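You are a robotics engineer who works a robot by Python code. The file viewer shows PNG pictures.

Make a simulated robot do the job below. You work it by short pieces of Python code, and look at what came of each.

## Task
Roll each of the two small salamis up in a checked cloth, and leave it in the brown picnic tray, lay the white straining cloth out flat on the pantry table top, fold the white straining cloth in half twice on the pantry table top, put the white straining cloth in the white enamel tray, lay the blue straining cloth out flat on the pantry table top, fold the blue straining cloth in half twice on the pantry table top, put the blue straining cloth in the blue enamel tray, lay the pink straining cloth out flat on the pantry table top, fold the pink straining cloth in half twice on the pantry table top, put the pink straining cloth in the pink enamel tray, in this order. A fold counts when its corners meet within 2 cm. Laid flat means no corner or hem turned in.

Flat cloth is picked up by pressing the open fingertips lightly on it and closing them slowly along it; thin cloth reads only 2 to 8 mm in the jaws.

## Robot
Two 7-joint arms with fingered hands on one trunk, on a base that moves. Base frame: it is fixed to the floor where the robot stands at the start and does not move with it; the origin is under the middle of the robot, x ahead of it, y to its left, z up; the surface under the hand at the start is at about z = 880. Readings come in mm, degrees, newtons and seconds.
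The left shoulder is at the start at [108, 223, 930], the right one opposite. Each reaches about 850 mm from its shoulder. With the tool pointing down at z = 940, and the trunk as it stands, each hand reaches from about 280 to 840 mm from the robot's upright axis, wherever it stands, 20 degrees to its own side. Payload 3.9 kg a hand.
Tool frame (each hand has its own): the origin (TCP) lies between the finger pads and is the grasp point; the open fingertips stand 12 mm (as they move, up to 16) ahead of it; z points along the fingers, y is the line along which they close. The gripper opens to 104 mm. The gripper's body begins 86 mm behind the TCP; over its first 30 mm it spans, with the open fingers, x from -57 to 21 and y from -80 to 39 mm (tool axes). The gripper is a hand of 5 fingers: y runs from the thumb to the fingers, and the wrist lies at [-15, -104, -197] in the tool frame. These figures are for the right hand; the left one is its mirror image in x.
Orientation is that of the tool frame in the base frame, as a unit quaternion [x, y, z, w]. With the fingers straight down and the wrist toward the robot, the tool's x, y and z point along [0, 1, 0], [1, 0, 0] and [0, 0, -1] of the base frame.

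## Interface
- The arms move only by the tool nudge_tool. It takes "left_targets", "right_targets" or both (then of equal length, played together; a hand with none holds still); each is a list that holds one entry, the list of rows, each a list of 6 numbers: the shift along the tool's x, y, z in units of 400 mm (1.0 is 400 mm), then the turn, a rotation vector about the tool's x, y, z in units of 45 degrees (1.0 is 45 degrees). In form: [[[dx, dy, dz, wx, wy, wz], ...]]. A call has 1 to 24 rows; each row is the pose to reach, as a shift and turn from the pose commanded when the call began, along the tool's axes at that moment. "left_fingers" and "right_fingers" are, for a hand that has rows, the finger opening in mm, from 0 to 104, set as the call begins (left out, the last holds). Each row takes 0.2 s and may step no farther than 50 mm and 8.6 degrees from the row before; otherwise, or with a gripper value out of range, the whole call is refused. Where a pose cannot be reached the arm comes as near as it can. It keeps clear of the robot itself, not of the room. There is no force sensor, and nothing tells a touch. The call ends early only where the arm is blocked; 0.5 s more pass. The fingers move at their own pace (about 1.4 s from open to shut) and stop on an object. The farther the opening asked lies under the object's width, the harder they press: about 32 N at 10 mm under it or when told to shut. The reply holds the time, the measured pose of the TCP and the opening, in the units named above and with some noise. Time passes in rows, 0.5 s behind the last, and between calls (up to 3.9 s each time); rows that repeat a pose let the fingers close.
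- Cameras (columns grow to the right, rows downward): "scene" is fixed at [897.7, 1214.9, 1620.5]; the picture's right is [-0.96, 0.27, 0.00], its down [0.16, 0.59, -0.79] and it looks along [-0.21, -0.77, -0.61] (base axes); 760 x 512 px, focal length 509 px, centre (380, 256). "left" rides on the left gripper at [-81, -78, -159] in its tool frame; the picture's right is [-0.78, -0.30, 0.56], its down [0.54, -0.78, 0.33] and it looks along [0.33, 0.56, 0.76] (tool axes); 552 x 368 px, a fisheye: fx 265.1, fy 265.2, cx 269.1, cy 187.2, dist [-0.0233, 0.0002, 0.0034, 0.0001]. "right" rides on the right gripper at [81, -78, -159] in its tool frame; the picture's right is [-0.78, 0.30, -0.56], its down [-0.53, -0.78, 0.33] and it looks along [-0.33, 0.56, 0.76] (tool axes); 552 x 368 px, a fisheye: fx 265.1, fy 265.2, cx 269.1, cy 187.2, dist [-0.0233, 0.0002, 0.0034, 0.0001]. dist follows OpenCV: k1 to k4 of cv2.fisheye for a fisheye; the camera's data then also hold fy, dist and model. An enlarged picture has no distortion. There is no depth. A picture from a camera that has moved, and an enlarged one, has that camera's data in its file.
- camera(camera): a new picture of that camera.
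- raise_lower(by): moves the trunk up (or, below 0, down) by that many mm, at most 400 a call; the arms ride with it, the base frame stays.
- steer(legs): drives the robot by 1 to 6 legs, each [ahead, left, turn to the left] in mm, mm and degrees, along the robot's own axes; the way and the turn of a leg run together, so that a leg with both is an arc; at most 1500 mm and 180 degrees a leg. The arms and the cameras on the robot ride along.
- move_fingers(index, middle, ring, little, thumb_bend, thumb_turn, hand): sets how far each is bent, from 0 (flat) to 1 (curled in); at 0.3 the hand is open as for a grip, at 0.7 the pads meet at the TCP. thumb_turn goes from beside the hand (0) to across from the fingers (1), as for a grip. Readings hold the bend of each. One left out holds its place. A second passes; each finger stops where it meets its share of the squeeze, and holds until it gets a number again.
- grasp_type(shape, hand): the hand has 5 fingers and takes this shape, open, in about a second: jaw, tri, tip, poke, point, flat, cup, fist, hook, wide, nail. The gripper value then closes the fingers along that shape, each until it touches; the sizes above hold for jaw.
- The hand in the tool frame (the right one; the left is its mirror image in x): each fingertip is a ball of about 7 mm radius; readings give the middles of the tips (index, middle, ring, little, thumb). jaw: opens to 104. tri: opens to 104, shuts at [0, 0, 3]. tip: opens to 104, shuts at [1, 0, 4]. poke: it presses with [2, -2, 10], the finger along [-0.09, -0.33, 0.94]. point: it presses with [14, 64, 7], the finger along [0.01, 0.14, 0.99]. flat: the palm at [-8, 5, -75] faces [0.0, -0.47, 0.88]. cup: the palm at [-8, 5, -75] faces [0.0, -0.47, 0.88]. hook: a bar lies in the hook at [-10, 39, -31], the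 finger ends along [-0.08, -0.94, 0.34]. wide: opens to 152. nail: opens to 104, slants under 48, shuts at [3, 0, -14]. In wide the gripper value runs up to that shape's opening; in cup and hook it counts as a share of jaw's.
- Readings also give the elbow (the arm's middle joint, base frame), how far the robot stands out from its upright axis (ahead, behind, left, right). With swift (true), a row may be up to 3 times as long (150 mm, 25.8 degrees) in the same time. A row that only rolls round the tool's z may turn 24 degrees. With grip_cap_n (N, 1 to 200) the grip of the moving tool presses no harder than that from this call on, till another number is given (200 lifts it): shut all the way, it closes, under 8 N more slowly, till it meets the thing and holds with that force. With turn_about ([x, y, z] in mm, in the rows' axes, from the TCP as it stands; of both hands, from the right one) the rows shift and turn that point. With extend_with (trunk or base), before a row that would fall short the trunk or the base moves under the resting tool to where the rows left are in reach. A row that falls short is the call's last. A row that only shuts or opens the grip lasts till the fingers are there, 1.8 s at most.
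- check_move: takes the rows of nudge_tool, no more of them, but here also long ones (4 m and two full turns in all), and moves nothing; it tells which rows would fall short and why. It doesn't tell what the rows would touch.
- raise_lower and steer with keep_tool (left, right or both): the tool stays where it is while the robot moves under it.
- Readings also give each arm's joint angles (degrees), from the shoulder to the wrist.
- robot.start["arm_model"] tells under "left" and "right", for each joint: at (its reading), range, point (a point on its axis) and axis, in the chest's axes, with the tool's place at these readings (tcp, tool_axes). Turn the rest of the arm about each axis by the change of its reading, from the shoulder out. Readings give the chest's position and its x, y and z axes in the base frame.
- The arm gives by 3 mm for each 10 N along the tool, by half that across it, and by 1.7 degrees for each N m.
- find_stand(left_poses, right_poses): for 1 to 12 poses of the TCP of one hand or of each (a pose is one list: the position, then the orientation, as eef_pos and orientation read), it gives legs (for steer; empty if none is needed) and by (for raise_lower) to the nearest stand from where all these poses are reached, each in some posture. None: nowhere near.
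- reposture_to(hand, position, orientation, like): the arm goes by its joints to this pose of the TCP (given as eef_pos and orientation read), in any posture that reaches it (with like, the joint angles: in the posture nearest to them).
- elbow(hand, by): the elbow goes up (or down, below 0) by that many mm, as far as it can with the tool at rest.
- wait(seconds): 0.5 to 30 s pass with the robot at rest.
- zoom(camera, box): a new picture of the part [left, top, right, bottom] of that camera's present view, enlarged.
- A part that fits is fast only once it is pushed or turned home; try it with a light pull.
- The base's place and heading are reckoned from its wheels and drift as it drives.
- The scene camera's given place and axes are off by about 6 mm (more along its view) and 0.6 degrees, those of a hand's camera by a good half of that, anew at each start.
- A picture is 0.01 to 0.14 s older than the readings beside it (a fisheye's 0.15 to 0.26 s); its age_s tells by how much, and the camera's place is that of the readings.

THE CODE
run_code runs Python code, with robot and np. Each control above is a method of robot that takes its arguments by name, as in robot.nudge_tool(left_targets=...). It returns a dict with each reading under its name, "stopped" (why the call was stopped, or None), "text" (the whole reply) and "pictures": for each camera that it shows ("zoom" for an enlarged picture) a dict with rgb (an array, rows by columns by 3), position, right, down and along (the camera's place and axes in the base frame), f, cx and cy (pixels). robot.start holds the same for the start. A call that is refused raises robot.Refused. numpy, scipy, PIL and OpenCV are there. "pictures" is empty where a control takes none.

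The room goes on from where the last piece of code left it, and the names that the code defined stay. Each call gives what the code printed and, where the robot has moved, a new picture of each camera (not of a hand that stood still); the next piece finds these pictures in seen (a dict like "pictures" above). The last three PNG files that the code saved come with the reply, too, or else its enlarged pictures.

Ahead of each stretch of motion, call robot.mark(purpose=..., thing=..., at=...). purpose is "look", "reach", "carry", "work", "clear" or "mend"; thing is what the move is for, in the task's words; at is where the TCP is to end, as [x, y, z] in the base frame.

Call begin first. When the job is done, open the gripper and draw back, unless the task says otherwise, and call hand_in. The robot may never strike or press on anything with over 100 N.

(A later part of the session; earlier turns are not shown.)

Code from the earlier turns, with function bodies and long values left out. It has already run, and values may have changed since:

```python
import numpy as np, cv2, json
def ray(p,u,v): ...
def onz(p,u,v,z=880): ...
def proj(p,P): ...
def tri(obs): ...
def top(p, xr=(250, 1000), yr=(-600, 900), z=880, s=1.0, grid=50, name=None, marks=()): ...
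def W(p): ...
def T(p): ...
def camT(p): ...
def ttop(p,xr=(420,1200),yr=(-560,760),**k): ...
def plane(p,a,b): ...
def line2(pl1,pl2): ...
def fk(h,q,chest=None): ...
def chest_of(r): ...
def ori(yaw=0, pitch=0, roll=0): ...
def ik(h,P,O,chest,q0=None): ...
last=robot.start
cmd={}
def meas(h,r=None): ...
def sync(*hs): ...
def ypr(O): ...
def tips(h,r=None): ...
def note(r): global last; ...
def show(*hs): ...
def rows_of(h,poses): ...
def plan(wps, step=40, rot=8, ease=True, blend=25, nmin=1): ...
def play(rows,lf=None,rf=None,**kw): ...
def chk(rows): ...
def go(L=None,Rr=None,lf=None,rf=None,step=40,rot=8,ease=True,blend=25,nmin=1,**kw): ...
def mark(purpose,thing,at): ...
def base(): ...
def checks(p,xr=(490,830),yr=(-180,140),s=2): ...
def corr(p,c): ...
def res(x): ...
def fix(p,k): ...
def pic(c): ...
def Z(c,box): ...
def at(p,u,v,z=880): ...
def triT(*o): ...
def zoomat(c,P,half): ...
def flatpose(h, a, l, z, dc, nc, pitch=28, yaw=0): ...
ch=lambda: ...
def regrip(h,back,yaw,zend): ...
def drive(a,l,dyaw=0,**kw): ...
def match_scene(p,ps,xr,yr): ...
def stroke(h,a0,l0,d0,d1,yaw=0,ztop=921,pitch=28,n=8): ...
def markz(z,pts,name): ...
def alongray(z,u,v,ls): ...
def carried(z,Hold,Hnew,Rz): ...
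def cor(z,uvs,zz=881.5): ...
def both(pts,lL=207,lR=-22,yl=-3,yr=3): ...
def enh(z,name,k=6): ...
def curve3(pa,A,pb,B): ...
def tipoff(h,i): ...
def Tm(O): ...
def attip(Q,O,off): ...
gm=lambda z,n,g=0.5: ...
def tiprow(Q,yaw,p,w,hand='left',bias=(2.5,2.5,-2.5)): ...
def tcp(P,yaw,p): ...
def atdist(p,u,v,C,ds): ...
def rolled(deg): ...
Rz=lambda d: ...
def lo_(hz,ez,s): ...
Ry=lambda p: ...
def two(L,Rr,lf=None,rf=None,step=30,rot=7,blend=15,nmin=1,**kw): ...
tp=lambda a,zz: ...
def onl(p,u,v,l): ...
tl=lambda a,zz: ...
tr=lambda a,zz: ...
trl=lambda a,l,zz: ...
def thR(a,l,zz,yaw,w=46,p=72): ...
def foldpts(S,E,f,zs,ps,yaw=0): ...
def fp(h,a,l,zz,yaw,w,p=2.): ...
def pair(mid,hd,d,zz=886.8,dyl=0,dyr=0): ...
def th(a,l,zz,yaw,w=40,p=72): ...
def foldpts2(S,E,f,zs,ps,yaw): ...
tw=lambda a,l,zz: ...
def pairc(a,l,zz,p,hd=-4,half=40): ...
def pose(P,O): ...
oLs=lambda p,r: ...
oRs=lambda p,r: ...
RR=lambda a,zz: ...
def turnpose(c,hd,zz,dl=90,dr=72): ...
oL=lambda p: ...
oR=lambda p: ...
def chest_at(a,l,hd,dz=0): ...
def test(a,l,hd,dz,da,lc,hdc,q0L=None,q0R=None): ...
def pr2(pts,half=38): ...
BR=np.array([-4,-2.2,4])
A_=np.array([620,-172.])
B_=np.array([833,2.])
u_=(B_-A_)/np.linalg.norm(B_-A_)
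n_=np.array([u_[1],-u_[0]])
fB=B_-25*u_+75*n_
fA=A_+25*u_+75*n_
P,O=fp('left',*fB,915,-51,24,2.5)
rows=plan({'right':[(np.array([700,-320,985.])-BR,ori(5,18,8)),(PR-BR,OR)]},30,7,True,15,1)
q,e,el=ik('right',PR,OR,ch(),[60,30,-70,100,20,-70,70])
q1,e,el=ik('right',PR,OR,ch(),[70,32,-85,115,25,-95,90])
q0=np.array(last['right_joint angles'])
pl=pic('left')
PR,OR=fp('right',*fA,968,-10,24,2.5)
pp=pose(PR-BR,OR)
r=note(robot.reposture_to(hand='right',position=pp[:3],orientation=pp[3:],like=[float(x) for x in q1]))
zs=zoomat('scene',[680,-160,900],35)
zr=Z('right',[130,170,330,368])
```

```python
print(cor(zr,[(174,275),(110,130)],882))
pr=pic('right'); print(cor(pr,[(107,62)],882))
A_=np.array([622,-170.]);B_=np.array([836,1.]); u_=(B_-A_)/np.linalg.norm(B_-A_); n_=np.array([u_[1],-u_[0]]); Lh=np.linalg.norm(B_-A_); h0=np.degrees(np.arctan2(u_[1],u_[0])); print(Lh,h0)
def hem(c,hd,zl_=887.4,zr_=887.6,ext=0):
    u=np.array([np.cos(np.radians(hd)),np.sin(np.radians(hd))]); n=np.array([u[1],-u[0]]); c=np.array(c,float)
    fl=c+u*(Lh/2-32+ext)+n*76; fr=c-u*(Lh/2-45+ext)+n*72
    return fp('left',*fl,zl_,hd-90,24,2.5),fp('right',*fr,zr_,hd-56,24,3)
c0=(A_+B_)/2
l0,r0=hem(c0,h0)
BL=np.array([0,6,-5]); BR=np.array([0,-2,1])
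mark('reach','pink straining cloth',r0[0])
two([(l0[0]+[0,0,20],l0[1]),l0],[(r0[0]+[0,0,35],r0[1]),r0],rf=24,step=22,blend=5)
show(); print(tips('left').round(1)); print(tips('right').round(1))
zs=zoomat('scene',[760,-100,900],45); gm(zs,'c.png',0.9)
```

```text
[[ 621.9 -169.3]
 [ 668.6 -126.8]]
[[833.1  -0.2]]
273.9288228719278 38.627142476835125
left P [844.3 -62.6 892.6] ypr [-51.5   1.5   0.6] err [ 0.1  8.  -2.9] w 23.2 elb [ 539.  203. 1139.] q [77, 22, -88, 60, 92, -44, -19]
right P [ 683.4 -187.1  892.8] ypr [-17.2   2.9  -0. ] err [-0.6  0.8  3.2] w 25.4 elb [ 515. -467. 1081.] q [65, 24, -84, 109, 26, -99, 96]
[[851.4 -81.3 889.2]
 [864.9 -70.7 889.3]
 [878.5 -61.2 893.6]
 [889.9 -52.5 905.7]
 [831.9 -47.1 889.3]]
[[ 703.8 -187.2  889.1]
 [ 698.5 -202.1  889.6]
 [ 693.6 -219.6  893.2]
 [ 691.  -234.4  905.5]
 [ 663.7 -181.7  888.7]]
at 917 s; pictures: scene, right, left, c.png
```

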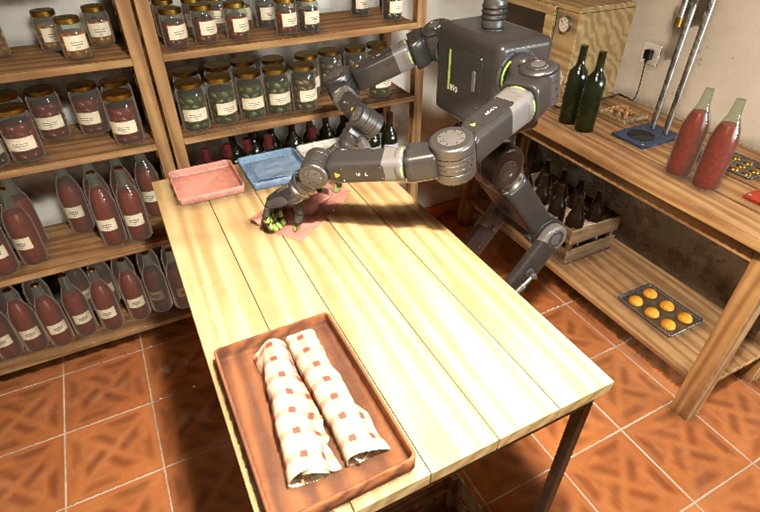

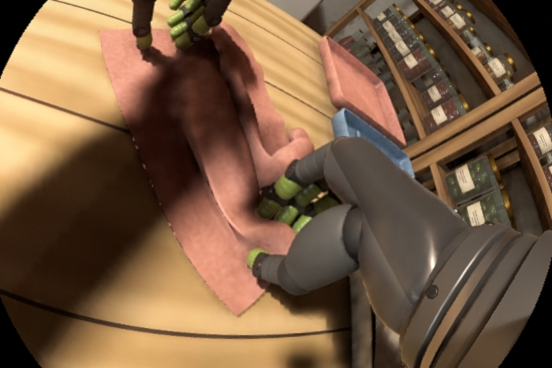

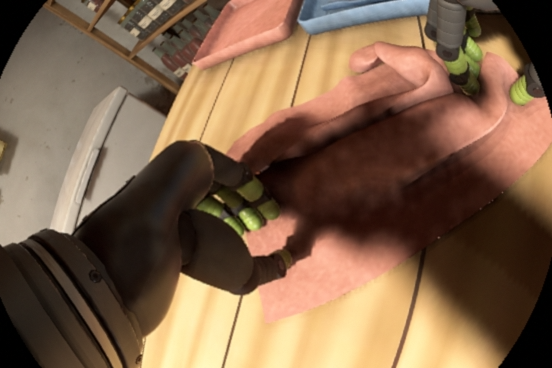

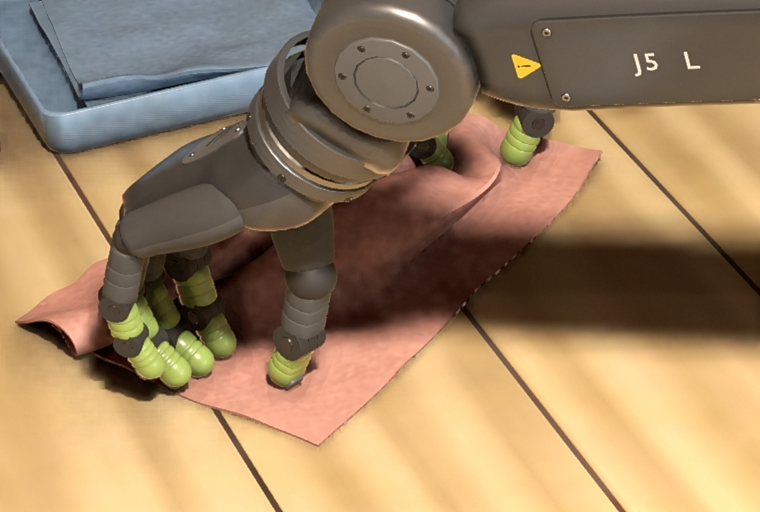

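```python
BL=np.array([0.5,7,-4.5]); BR=np.array([-0.6,-1,2.2])
cE=np.array([600,-85.])
Lw=[];Rw=[]
for f_ in [0.25,0.5,0.75,1.0]:
    l_,r_=hem(c0+(cE-c0)*f_,h0+(90-h0)*f_,ext=f_*1.0); Lw.append(l_);Rw.append(r_)
q=last['right_joint angles']
for r_ in Rw:
    q,e,el=ik('right',*r_,ch(),q); print(q.round(),round(e,1),el.round())
mark('work','pink straining cloth',Lw[-1][0])
two(Lw,Rw,step=22,blend=0)
show(); print(last['stands out']); print(tips('left').round(1)); print(tips('right').round(1))
zs=zoomat('scene',[680,-80,900],50); gm(zs,'c.png',0.9)
```

```text
[ 66.  31. -86. 114.  27. -88.  87.] 0.0 [ 502. -501. 1087.]
[ 67.  36. -87. 117.  29. -78.  77.] 0.0 [ 491. -526. 1097.]
[ 68.  40. -89. 118.  32. -67.  66.] 0.0 [ 483. -543. 1107.]
[ 70.  42. -90. 117.  38. -57.  54.] 0.0 [ 480. -551. 1118.]
left P [656.   18.5 893.7] ypr [-0.4  2.2  0.8] err [ 0.1  7.  -1.3] w 24.4 elb [ 463.  318. 1128.] q [72, 47, -93, 123, 30, -77, 84]
right P [ 657.4 -185.   890.9] ypr [33.7  3.  -0. ] err [2.5 0.9 2.5] w 20.2 elb [ 483. -552. 1117.] q [70, 41, -90, 117, 38, -58, 54]
[492.0, 352.0, 513.0, 485.0]
[[675.   12.3 890.5]
 [675.3  29.4 890.7]
 [676.3  46.1 895. ]
 [676.5  60.3 907.1]
 [636.2  18.6 890.1]]
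[[ 666.8 -171.6  887.1]
 [ 677.2 -184.7  887.8]
 [ 682.4 -201.8  890.1]
 [ 690.8 -213.5  903. ]
 [ 646.1 -193.1  888.8]]
at 920 s; pictures: scene, right, left, c.png
```

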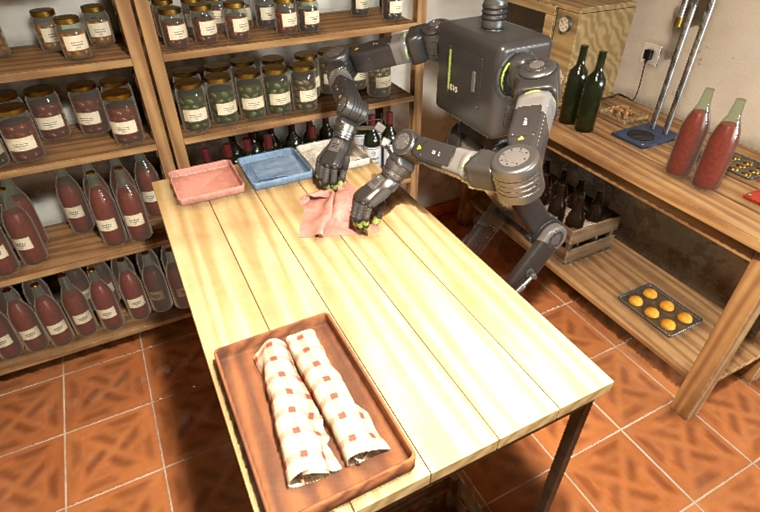

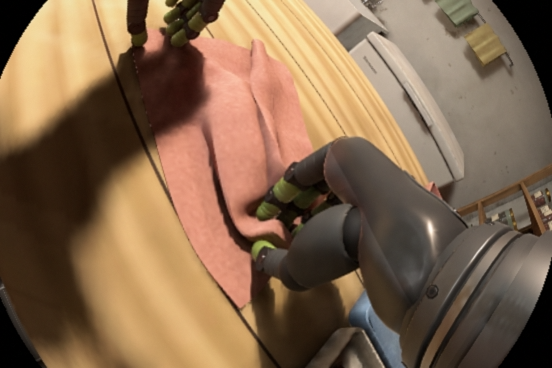

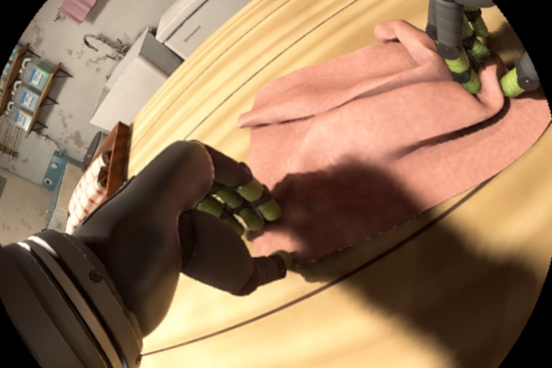

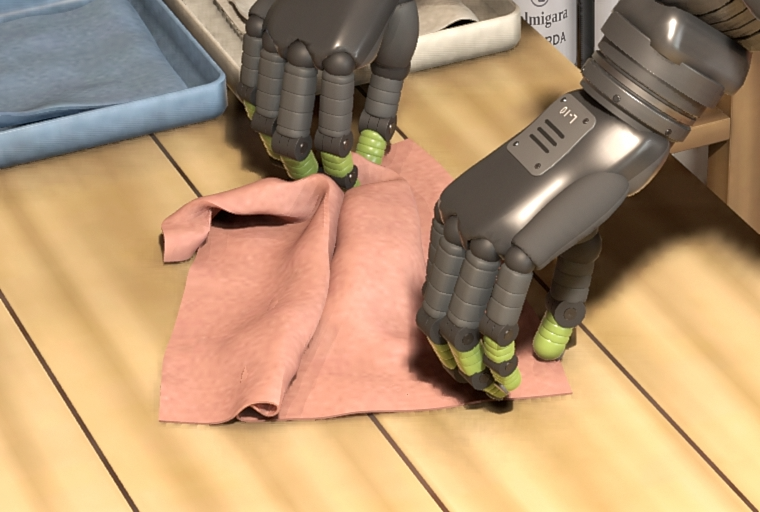

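```python
pl=pic('left'); pr=pic('right')
print(cor(zs,[(572,393),(408,138),(160,421),(163,263)],882))
print(cor(pr,[(240,309),(163,182),(132,48)],882), cor(pl,[(295,265),(480,185)],882))
```

```text
[[ 635.5   54.6]
 [ 603.4 -218.5]
 [ 826.3  -14.9]
 [ 775.4 -153. ]]
[[ 611.6 -221.1]
 [ 608.5 -119.5]
 [ 630.1   14. ]] [[ 629.    12.2]
 [ 607.1 -124.9]]
at 920 s; pictures: none, as the robot has not moved
```

```python
BL=np.array([0.1,7,-1.5])
P1,O1=fp('left',712,20,887.0,-8,24,2.5); P2,O2=fp('left',680,24,887.0,1,24,2.5)
mark('mend','pink straining cloth',P2)
two([((662,18,902),ori(-2,2.5)),(P1+[-4,0,11],O1),(P1,O1),(P2,O2)],None,step=14,blend=3)
show(); print(tips('left').round(1))
pl=pic('left'); pr=pic('right')
zs=zoomat('scene',[680,-80,900],50); gm(zs,'c.png',0.9)
```

```text
left P [663.4  23.3 892.3] ypr [0.4 2.4 1.1] err [3.1 9.2 0.7] w 21.5 elb [ 466.  316. 1134.] q [72, 46, -93, 122, 30, -77, 84]
right P [ 657.2 -184.9  890.9] ypr [33.7  3.2  0.1] err [2.3 1.  2.5] w 20.6 elb [ 483. -552. 1117.] q [70, 41, -90, 117, 38, -58, 54]
[[682.5  17.4 889.2]
 [682.5  34.5 889.4]
 [683.4  51.1 893.9]
 [683.4  65.3 906. ]
 [646.1  22.7 888.7]]
at 922 s; pictures: scene, left, c.png
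```

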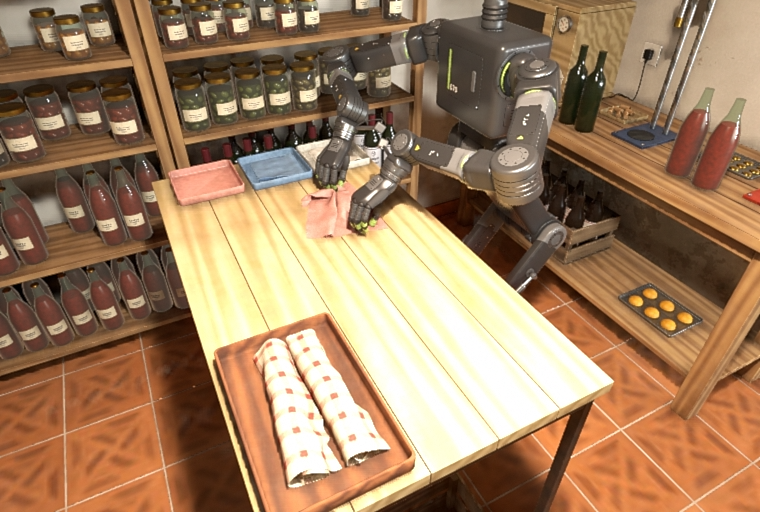

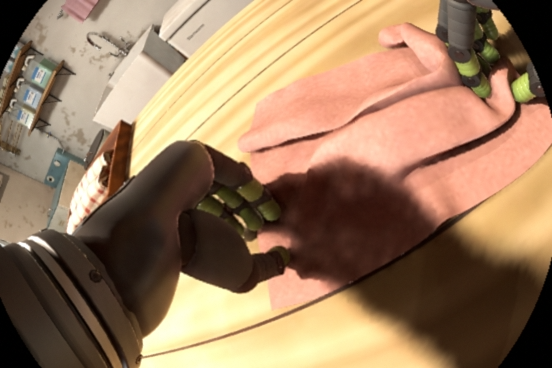

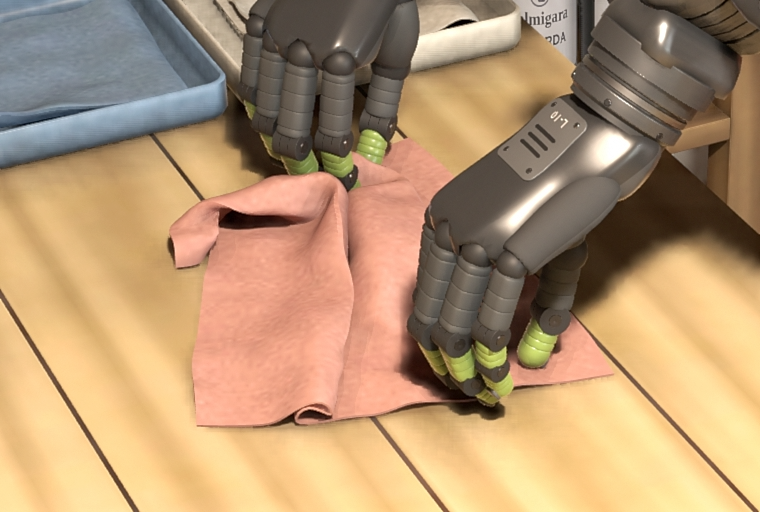

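```python
mark('work','pink straining cloth',[545,60,892])
drive(104,-90,0)
show(); print(tips('left').round(1)); print(tips('right').round(1))
pl=pic('left'); pr=pic('right')
zs=zoomat('scene',[560,-50,900],50); gm(zs,'c.png',0.9)
```

```text
base [ 99.8 -89.1   0.1]
left P [540.7  60.6 893.5] ypr [0.4 2.  1.2] err [3.1 9.2 0.7] w 23.1 elb [ 343.  360. 1133.] q [72, 46, -93, 122, 31, -77, 84]
right P [ 533.8 -146.   893.1] ypr [33.8  3.   0.2] err [2.3 1.  2.5] w 18.9 elb [ 363. -511. 1118.] q [70, 41, -90, 117, 38, -58, 54]
[[559.9  54.7 890.2]
 [559.9  71.8 890.5]
 [560.7  88.4 895. ]
 [560.8 102.6 907.2]
 [522.4  61.1 888.9]]
[[ 543.9 -131.7  890.5]
 [ 553.5 -145.6  889.9]
 [ 558.1 -163.4  894.2]
 [ 566.4 -174.8  905.6]
 [ 520.3 -154.1  889.9]]
at 925 s; pictures: scene, right, left, c.png
```

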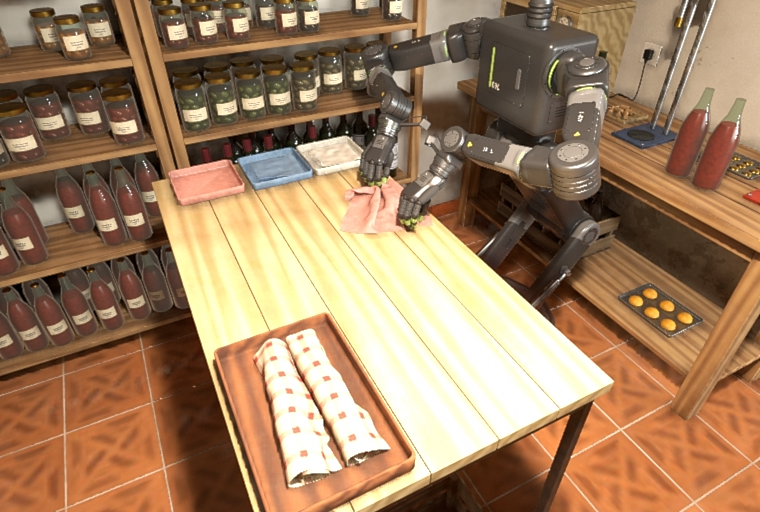

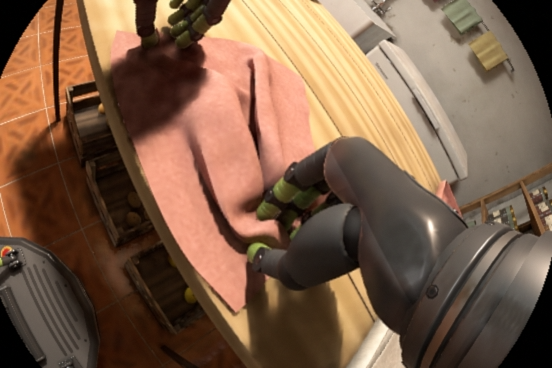

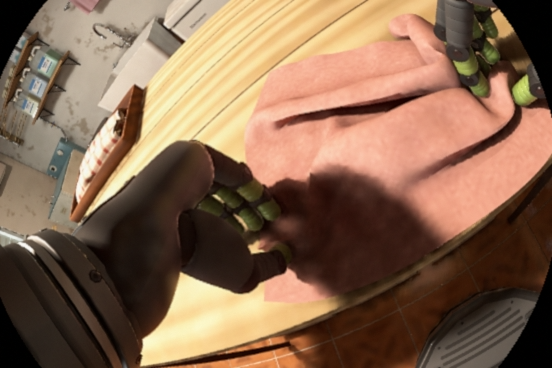

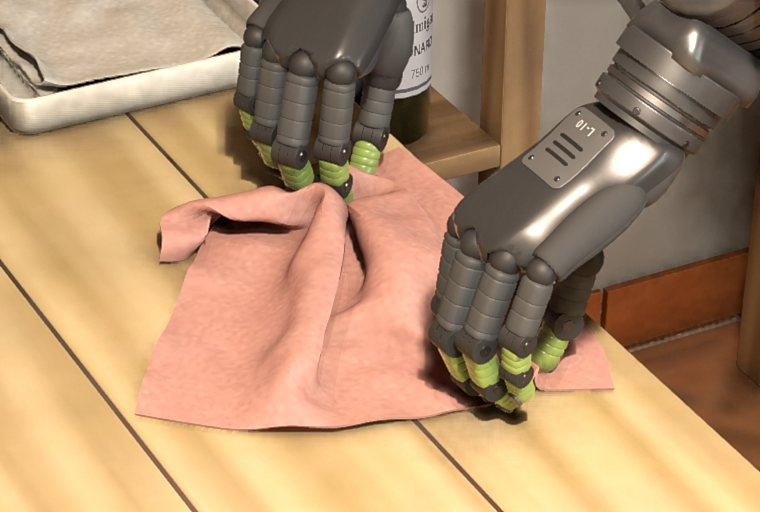

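```python
zl=Z('left',[230,230,380,368]); zr=Z('right',[150,215,300,365]); gm(zl,'a.png',0.8); gm(zr,'b.png',0.8)
print(cor(zs,[(612,388),(398,149)],882), cor(zs,[(600,322),(740,452)],880))
```

```text
[[ 500.9   90.7]
 [ 481.5 -178.1]] [[472.4  32.3]
 [472.8 164.4]]
at 925 s; pictures: a.png, b.png
```

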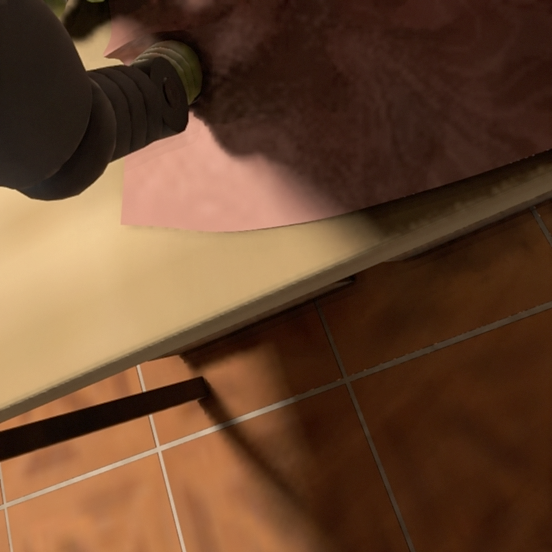

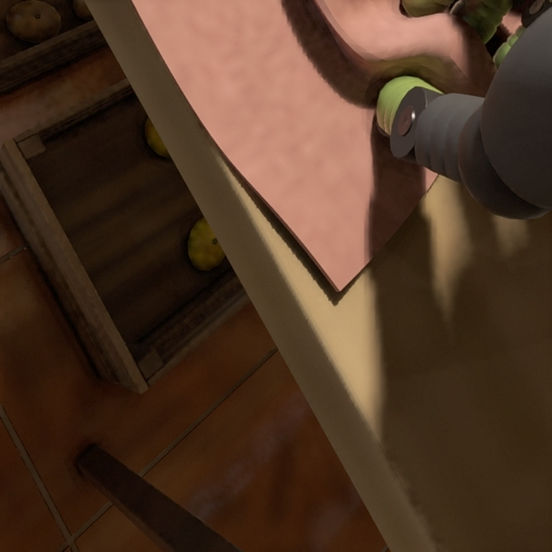

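```python
print('L hem',cor(zl,[(122,225),(230,232),(360,210),(550,152),(122,165)],882),'edge',cor(zl,[(0,411),(380,242),(550,166)],880))
print('R hem',cor(zr,[(340,291),(225,160),(135,0),(437,178)],882),'edge',cor(zr,[(382,440),(222,175),(432,550)],880))
```

```text
L hem [[498.9  88.1]
 [487.4  60. ]
 [481.   29.6]
 [477.4  -9.1]
 [512.   83.5]] edge [[471.8 139.7]
 [474.5  29.1]
 [475.5  -7.5]]
R hem [[ 487.1 -181.4]
 [ 478.2 -141. ]
 [ 477.7  -98.7]
 [ 525.6 -176.6]] edge [[ 479.9 -213.9]
 [ 476.8 -143.7]
 [ 478.  -239.4]]
at 925 s; pictures: none, as the robot has not moved
```

```python
PL,OL=cmd['left']; PRr,ORr=cmd['right']
mark('work','pink straining cloth',[500,62,892])
go([(PL+[-40,5,-0.5],Rz(7)@OL)],[(PRr+[-31,-3,-0.5],Rz(-5)@ORr)],step=14,blend=0)
show(); print(tips('left').round(1)); print(tips('right').round(1))
zl=Z('left',[230,230,380,368]); zr=Z('right',[150,215,300,365]); gm(zl,'a.png',0.8); gm(zr,'b.png',0.8)
zs=zoomat('scene',[520,-50,900],50); gm(zs,'c.png',0.9)
```

```text
left P [502.5  66.2 892.9] ypr [7.5 2.1 1.2] err [4.8 9.7 0.6] w 24.5 elb [ 339.  361. 1120.] q [69, 47, -93, 129, 27, -88, 93]
right P [ 506.8 -148.7  892.2] ypr [29.   2.7  0.1] err [6.3 1.2 2.1] w 17.9 elb [ 357. -513. 1107.] q [67, 42, -89, 124, 32, -65, 62]
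[[522.2  62.7 889.7]
 [520.1  79.6 889.9]
 [518.9  96.2 894.4]
 [517.2 110.3 906.6]
 [482.8  64.2 888.3]]
[[ 518.  -135.4  889.5]
 [ 525.2 -151.2  889.1]
 [ 529.5 -168.2  893.3]
 [ 536.9 -180.2  904.8]
 [ 494.5 -156.1  889. ]]
at 926 s; pictures: scene, right, left, a.png, b.png, c.png
```

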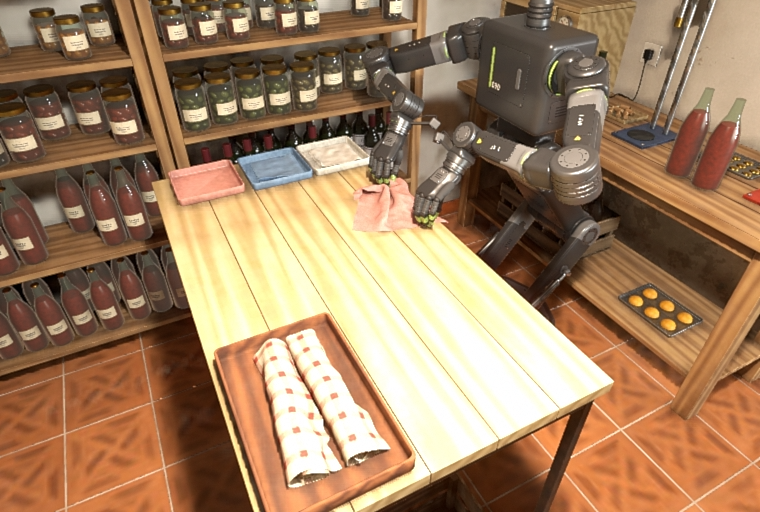

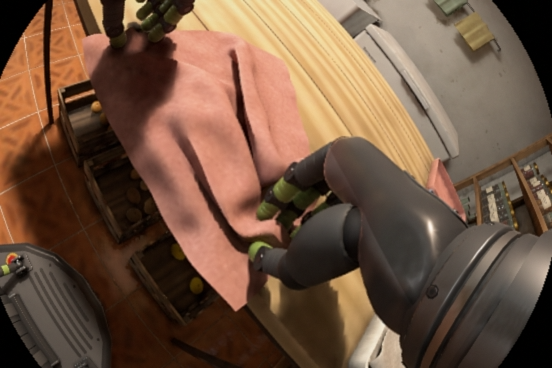

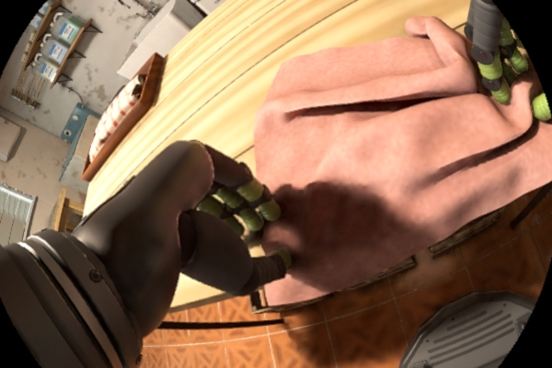

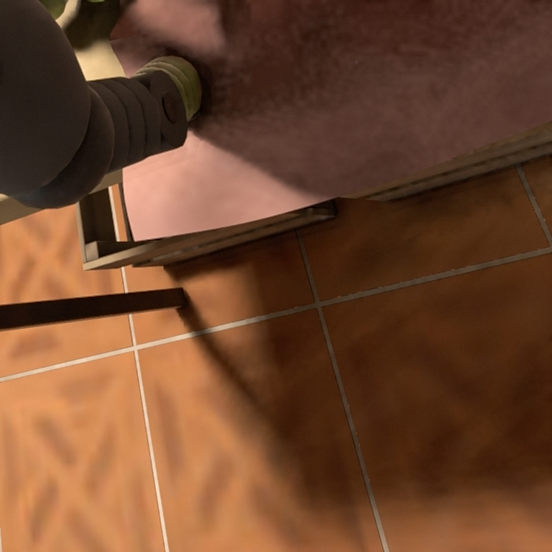

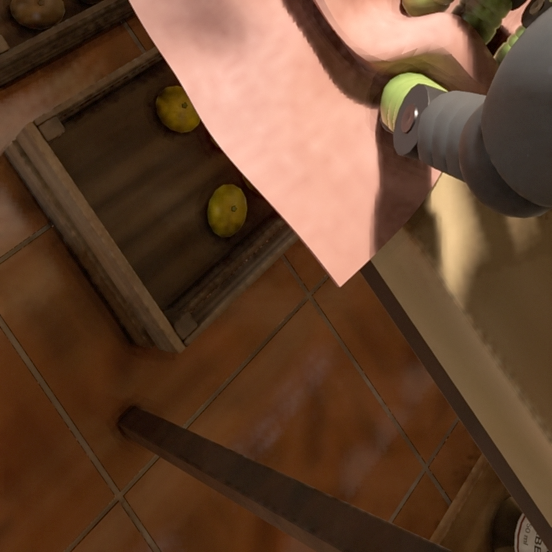

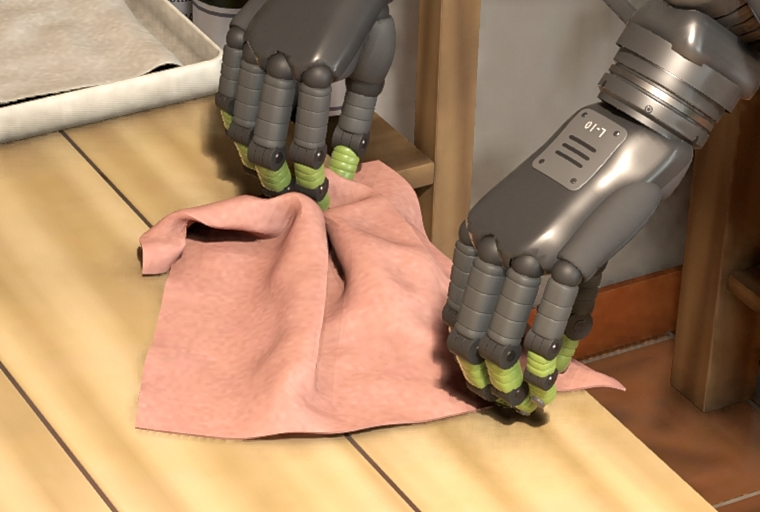

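```python
print(triT((zl,133,241),(zs,626,389)))
print(triT((zr,340,287),(zs,380,161)))
print(cor(zr,[(340,287),(440,178)],882),cor(zl,[(133,241),(122,180)],880))
```

```text
(array([452.2,  89.1, 876.3]), [0.6, 0.6])
(array([ 453.1, -177.5,  880.8]), [3.1, 3.1])
[[ 455.1 -179.6]
 [ 494.3 -179.2]] [[452.2  86.1]
 [466.7  86.5]]
at 926 s; pictures: none, as the robot has not moved
```

```python
YL,YR=-8,8
lL,lR=72,-163
BL=np.array([2.5,6.5,-1.5]); BR=np.array([0,-2.5,2.5])
mark('reach','pink straining cloth',[465,-45,893])
Lw=[((500,67,922),ori(5,6)),((470,lL,935),ori(-4,38)),((428,lL,897),ori(-8,66)),th(428,lL,846,-8)]
Rw=[((505,-152,925),ori(26,6)),((470,lR,937),ori(15,38)),((428,lR,897),ori(9,66)),th(428,lR,846,8)]
two(Lw,Rw,lf=40,rf=40,step=30)
show(); print(tips('left').round(1)); print(tips('right').round(1))
zs=zoomat('scene',[490,-45,885],45); gm(zs,'c.png',0.8)
zl=Z('left',[200,160,380,340]); zr=Z('right',[160,160,340,340]); gm(zl,'a.png',0.6); gm(zr,'b.png',0.6)
```

```text
left P [436.   75.8 876.2] ypr [-8.7 71.9  1. ] err [ 5.1 11.1  1.6] w 39.0 elb [ 242.  367. 1014.] q [36, 48, -114, 112, -89, -98, 121]
right P [ 438.  -157.8  870.9] ypr [ 7.5 72.2  0. ] err [4.6 1.9 0.3] w 40.4 elb [ 251. -475.  958.] q [30, 33, -107, 107, -88, -97, 110]
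[[447.3  67.5 899.8]
 [450.1  84.2 900.6]
 [448.9 101.7 902.9]
 [439.9 117.8 908. ]
 [429.7  77.5 848.2]]
[[ 449.3 -149.9  896.3]
 [ 452.1 -167.3  895.2]
 [ 450.8 -184.3  897.7]
 [ 441.3 -200.6  903.7]
 [ 431.  -158.7  843.5]]
at 930 s; pictures: scene, right, left, c.png, a.png, b.png
```

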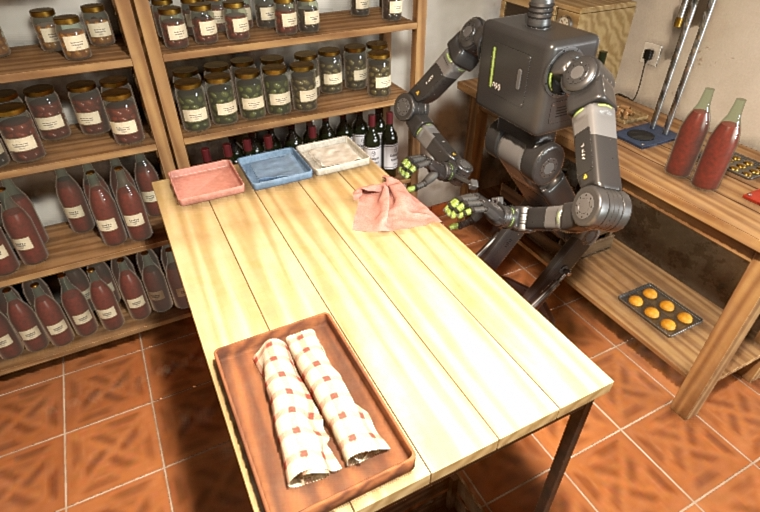

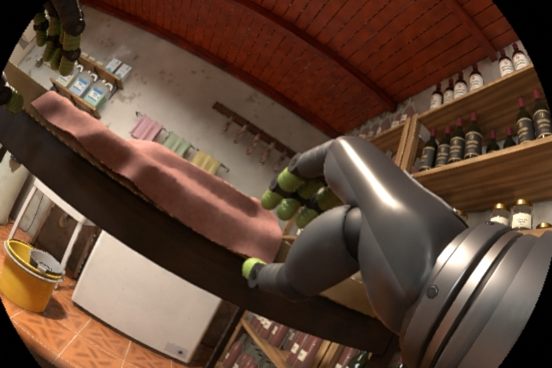

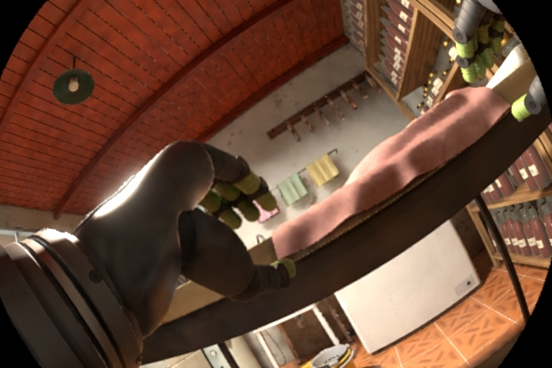

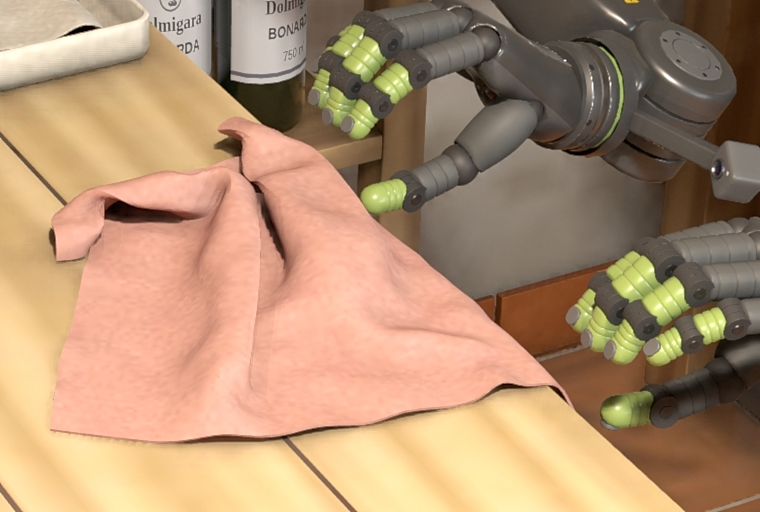

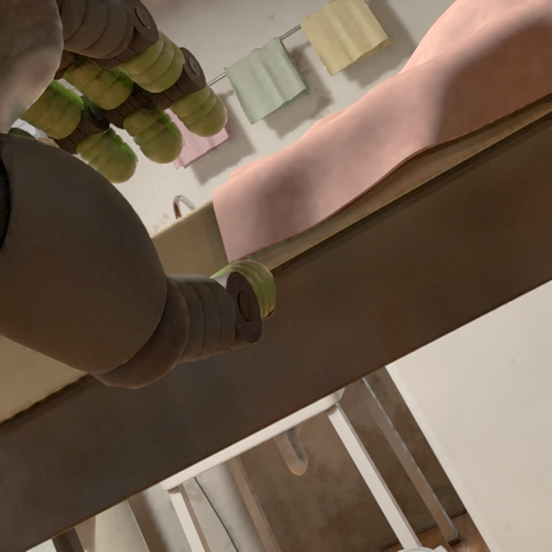

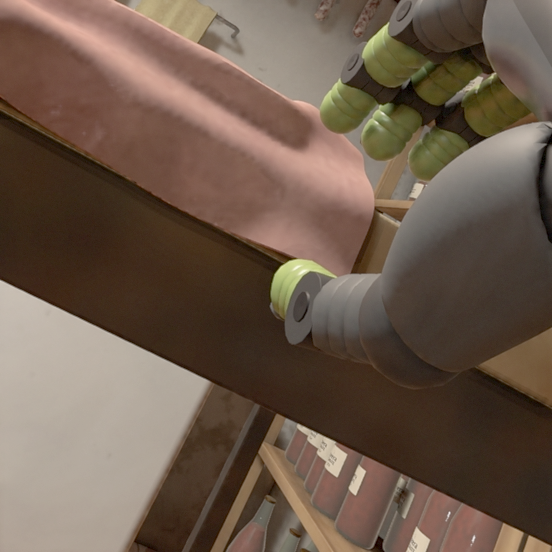

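```python
zr2=Z('right',[10,70,110,170]); zl2=Z('left',[440,60,540,160]); gm(zr2,'a.png',0.6); gm(zl2,'b.png',0.6)
print(triT((zl,229,262),(zs,573,409)))
```

```text
(array([456.4,  82.4, 858.7]), [2.5, 2.5])
at 930 s; pictures: a.png, b.png
```

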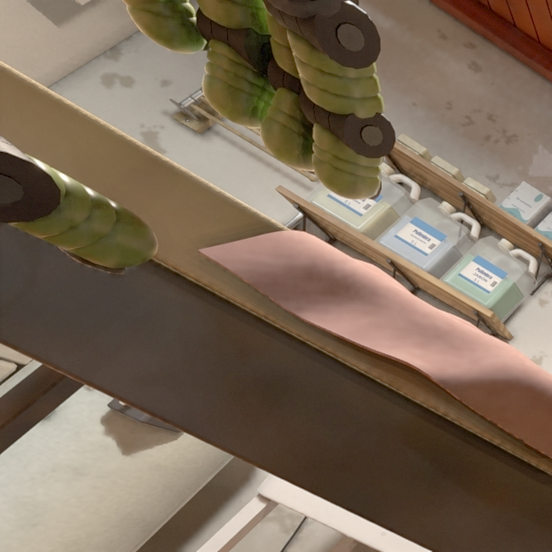

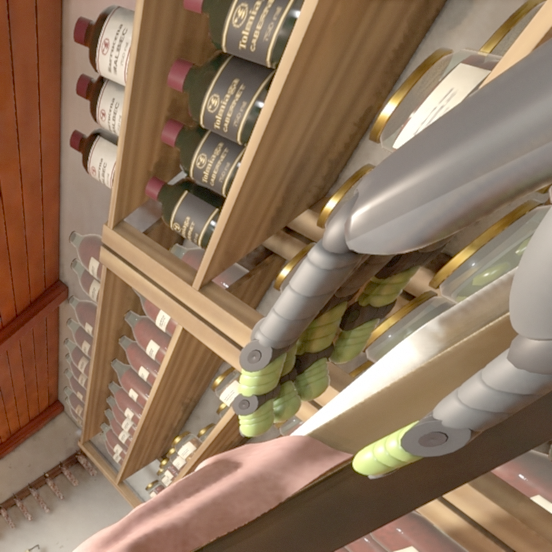

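```python
print(triT((zl,229,262),(zr2,199,250)))
print(curve3(zl,[(265,248),(310,229),(360,196),(420,152),(480,128)],zr2,[(199,250),(250,287),(300,318),(360,345),(420,370),(480,412),(550,458)]).round(1))
zl3=Z('left',[450,75,530,155]); gm(zl3,'b.png',0.7)
```

```text
(array([461.2,  85.8, 857.7]), [0.5, 0.5])
[[484.7  79.2 856.3   0.1]
 [446.5  54.9 854.2   0.7]
 [416.4  34.7 853.9   0. ]
 [442.5  16.9 856.7   0. ]
 [374.2   6.7 852.7   0. ]]
at 930 s; pictures: b.png
```

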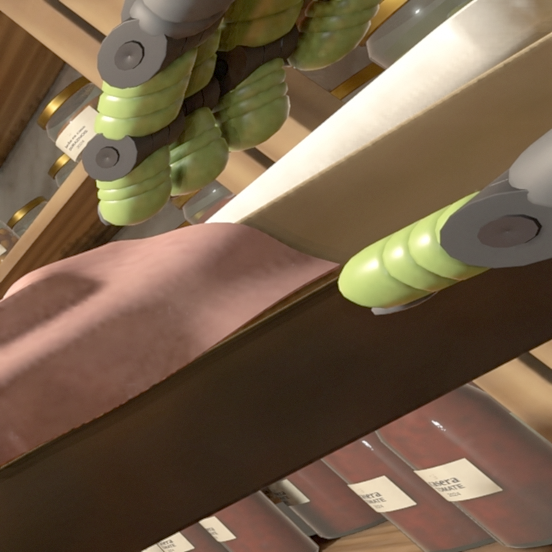

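```python
def ona(p,u,v,a):
    q=camT(p); d=ray(q,u,v); o=np.array(q['position']); return (o+d*(a-o[0])/d[0]).round(1)
print(camT(zl)['position'],camT(zr)['position'])
for uv in [(350,273),(290,258),(240,236),(190,213),(130,178),(60,137),(0,97)]: print('R hem',ona(zr,*uv,465))
print('R side',[ona(zr,*uv,475) for uv in [(374,208),(365,165)]])
print('R slab under',ona(zr,475,368,477),'top',ona(zr,400,222,477))
for uv in [(229,262),(265,248),(310,229),(360,196),(420,152),(480,128),(550,94)]: print('L hem',ona(zl,*uv,459))
print('L slab under',ona(zl,80,378,474),ona(zl,400,203,474),'top',ona(zl,160,235,474))
print('R corner from L',onl(zl3,338,266,-179), onl(zl3,338,266,-176), onl(zl3,240,224,-179))
```

```text
[248.01276973  18.57072796 849.52297236] [ 253.72619123 -100.93731125  845.54480643]
R hem [ 465.  -183.2  857. ]
R hem [ 465.  -162.9  852.1]
R hem [ 465.  -145.4  850.7]
R hem [ 465.  -128.4  849.6]
R hem [ 465.  -107.7  850.2]
R hem [465.  -84.6 850.9]
R hem [465.  -64.9 852.7]
R side [array([ 475. , -184.6,  880.7]), array([ 475. , -174.6,  892.1])]
R slab under [ 477.  -246.2  849.8] top [ 477.  -196.5  881.3]
L hem [459.   85.1 857.2]
L hem [459.   72.6 855.4]
L hem [459.   57.2 853.7]
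L hem [459.   38.8 854.9]
L hem [459.   16.8 857.3]
L hem [459.   -1.3 854.8]
L hem [459.  -22.4 853.4]
L slab under [474.  158.8 848.5] [474.   30.5 847.3] top [474.  107.8 877.4]
R corner from L [ 459.5 -179.   852.5] [ 456.3 -176.   852.4] [ 467.4 -179.   877.3]
at 930 s; pictures: none, as the robot has not moved
```

```python
lL,lR=69,-165
BL=np.array([5,11,1.6]); BR=np.array([4.6,1.9,0.3])
two([th(436,lL,841,-8,44),th(459,lL,841,-8,44)],[th(436,lR,840,8,44),th(462,lR,840,8,44)],lf=44,rf=44,step=16,blend=4)
two([th(463,lL,848.5,-8,27)],[th(466.5,lR,848.5,8,27)],lf=27,rf=27,nmin=2)
show(); print(tips('left').round(1)); print(tips('right').round(1))
zs=zoomat('scene',[490,-45,885],45); gm(zs,'c.png',0.8)
zl=Z('left',[200,160,380,340]); zr=Z('right',[160,160,340,340]); gm(zl,'a.png',0.6); gm(zr,'b.png',0.6)
```

```text
left P [465.2  68.5 870.7] ypr [-8.7 72.2  0.8] err [ 3.8 11.   2.8] w 22.4 elb [ 250.  359. 1013.] q [38, 46, -112, 108, -86, -95, 123]
right P [ 469.1 -164.   872.5] ypr [ 7.8 72.3  0.1] err [3.8 2.4 3.3] w 20.3 elb [ 262. -482.  967.] q [32, 34, -104, 105, -85, -93, 113]
[[473.5  60.9 887.3]
 [476.5  78.  887.2]
 [475.2  95.2 886.1]
 [464.6 110.  887.7]
 [462.2  69.3 854.4]]
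[[ 476.2 -156.9  885.9]
 [ 478.1 -173.8  886.5]
 [ 477.4 -191.4  884.1]
 [ 467.  -206.8  887.5]
 [ 465.5 -164.3  858.9]]
at 933 s; pictures: scene, right, left, c.png, a.png, b.png
```

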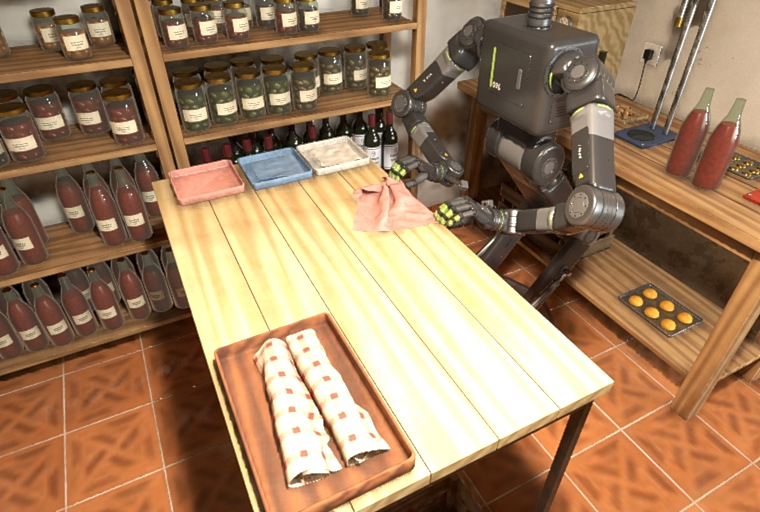

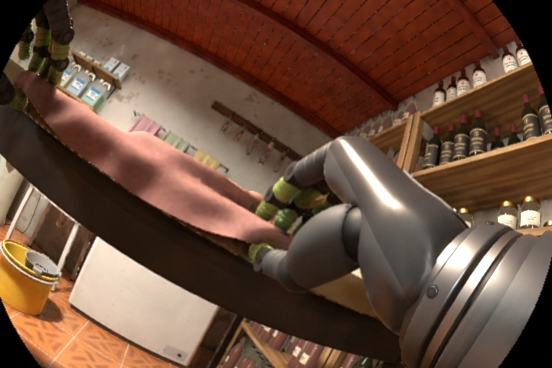

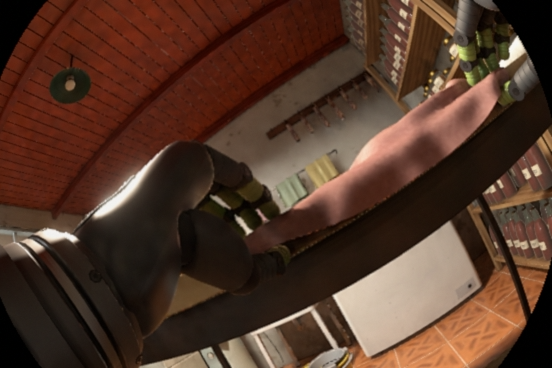

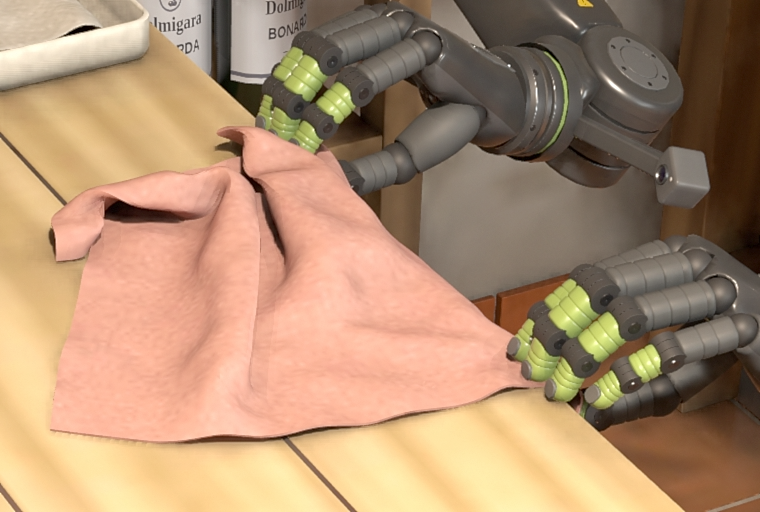

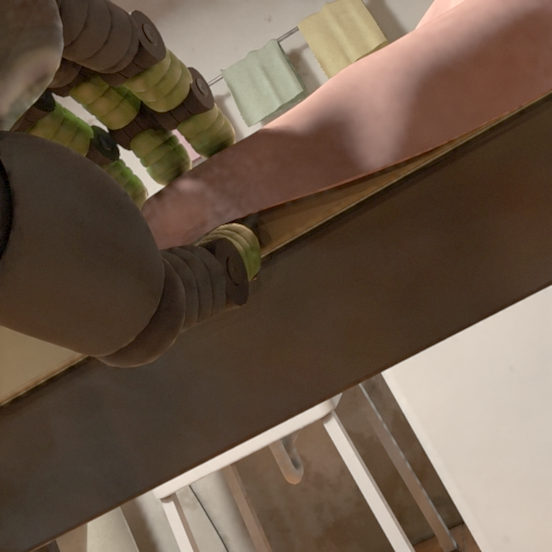

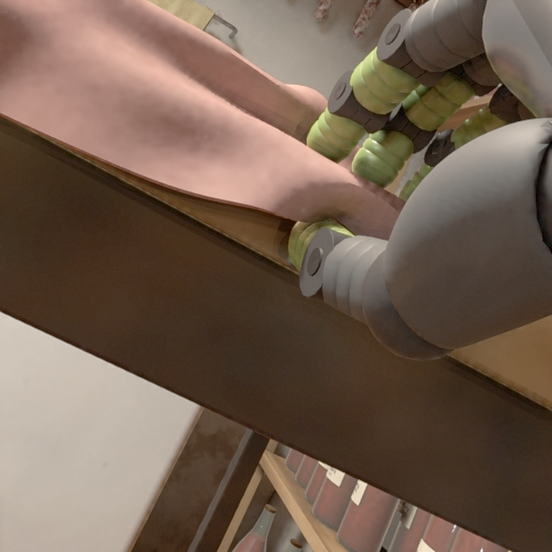

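```python
BL=np.array([4,11,2]); BR=np.array([4,2.2,1.5])
two([((465,69,884),ori(-8,72)),((464.5,69,893),ori(-8,72))],[((468.5,-164,885),ori(8,72)),((467.5,-164,894),ori(8,72))],lf=0,rf=0,nmin=5,grip_cap_n=14,blend=0)
show(); print(tips('left').round(1)); print(tips('right').round(1))
zs=zoomat('scene',[490,-45,885],45); gm(zs,'c.png',0.8)
zl=Z('left',[200,160,380,340]); zr=Z('right',[160,160,340,340]); gm(zl,'a.png',0.6); gm(zr,'b.png',0.6)
```

```text
left P [466.4  68.8 890.7] ypr [-8.6 71.8  1. ] err [ 5.9 10.8 -0.3] w 9.0 elb [ 251.  369. 1023.] q [39, 49, -111, 113, -86, -94, 120]
right P [ 469.  -165.   893.6] ypr [ 7.7 72.1 -0. ] err [5.5 1.2 1.1] w 6.2 elb [ 267. -490.  973.] q [34, 36, -105, 110, -84, -93, 110]
[[471.1  61.6 897.9]
 [472.5  78.8 895.9]
 [472.8  96.9 901.9]
 [464.1 111.  902.5]
 [464.8  68.4 888.2]]
[[ 474.3 -158.5  900.8]
 [ 475.4 -175.7  898.4]
 [ 474.8 -191.4  901.1]
 [ 465.3 -208.5  903.3]
 [ 467.8 -165.2  890. ]]
at 937 s; pictures: scene, right, left, c.png, a.png, b.png
```

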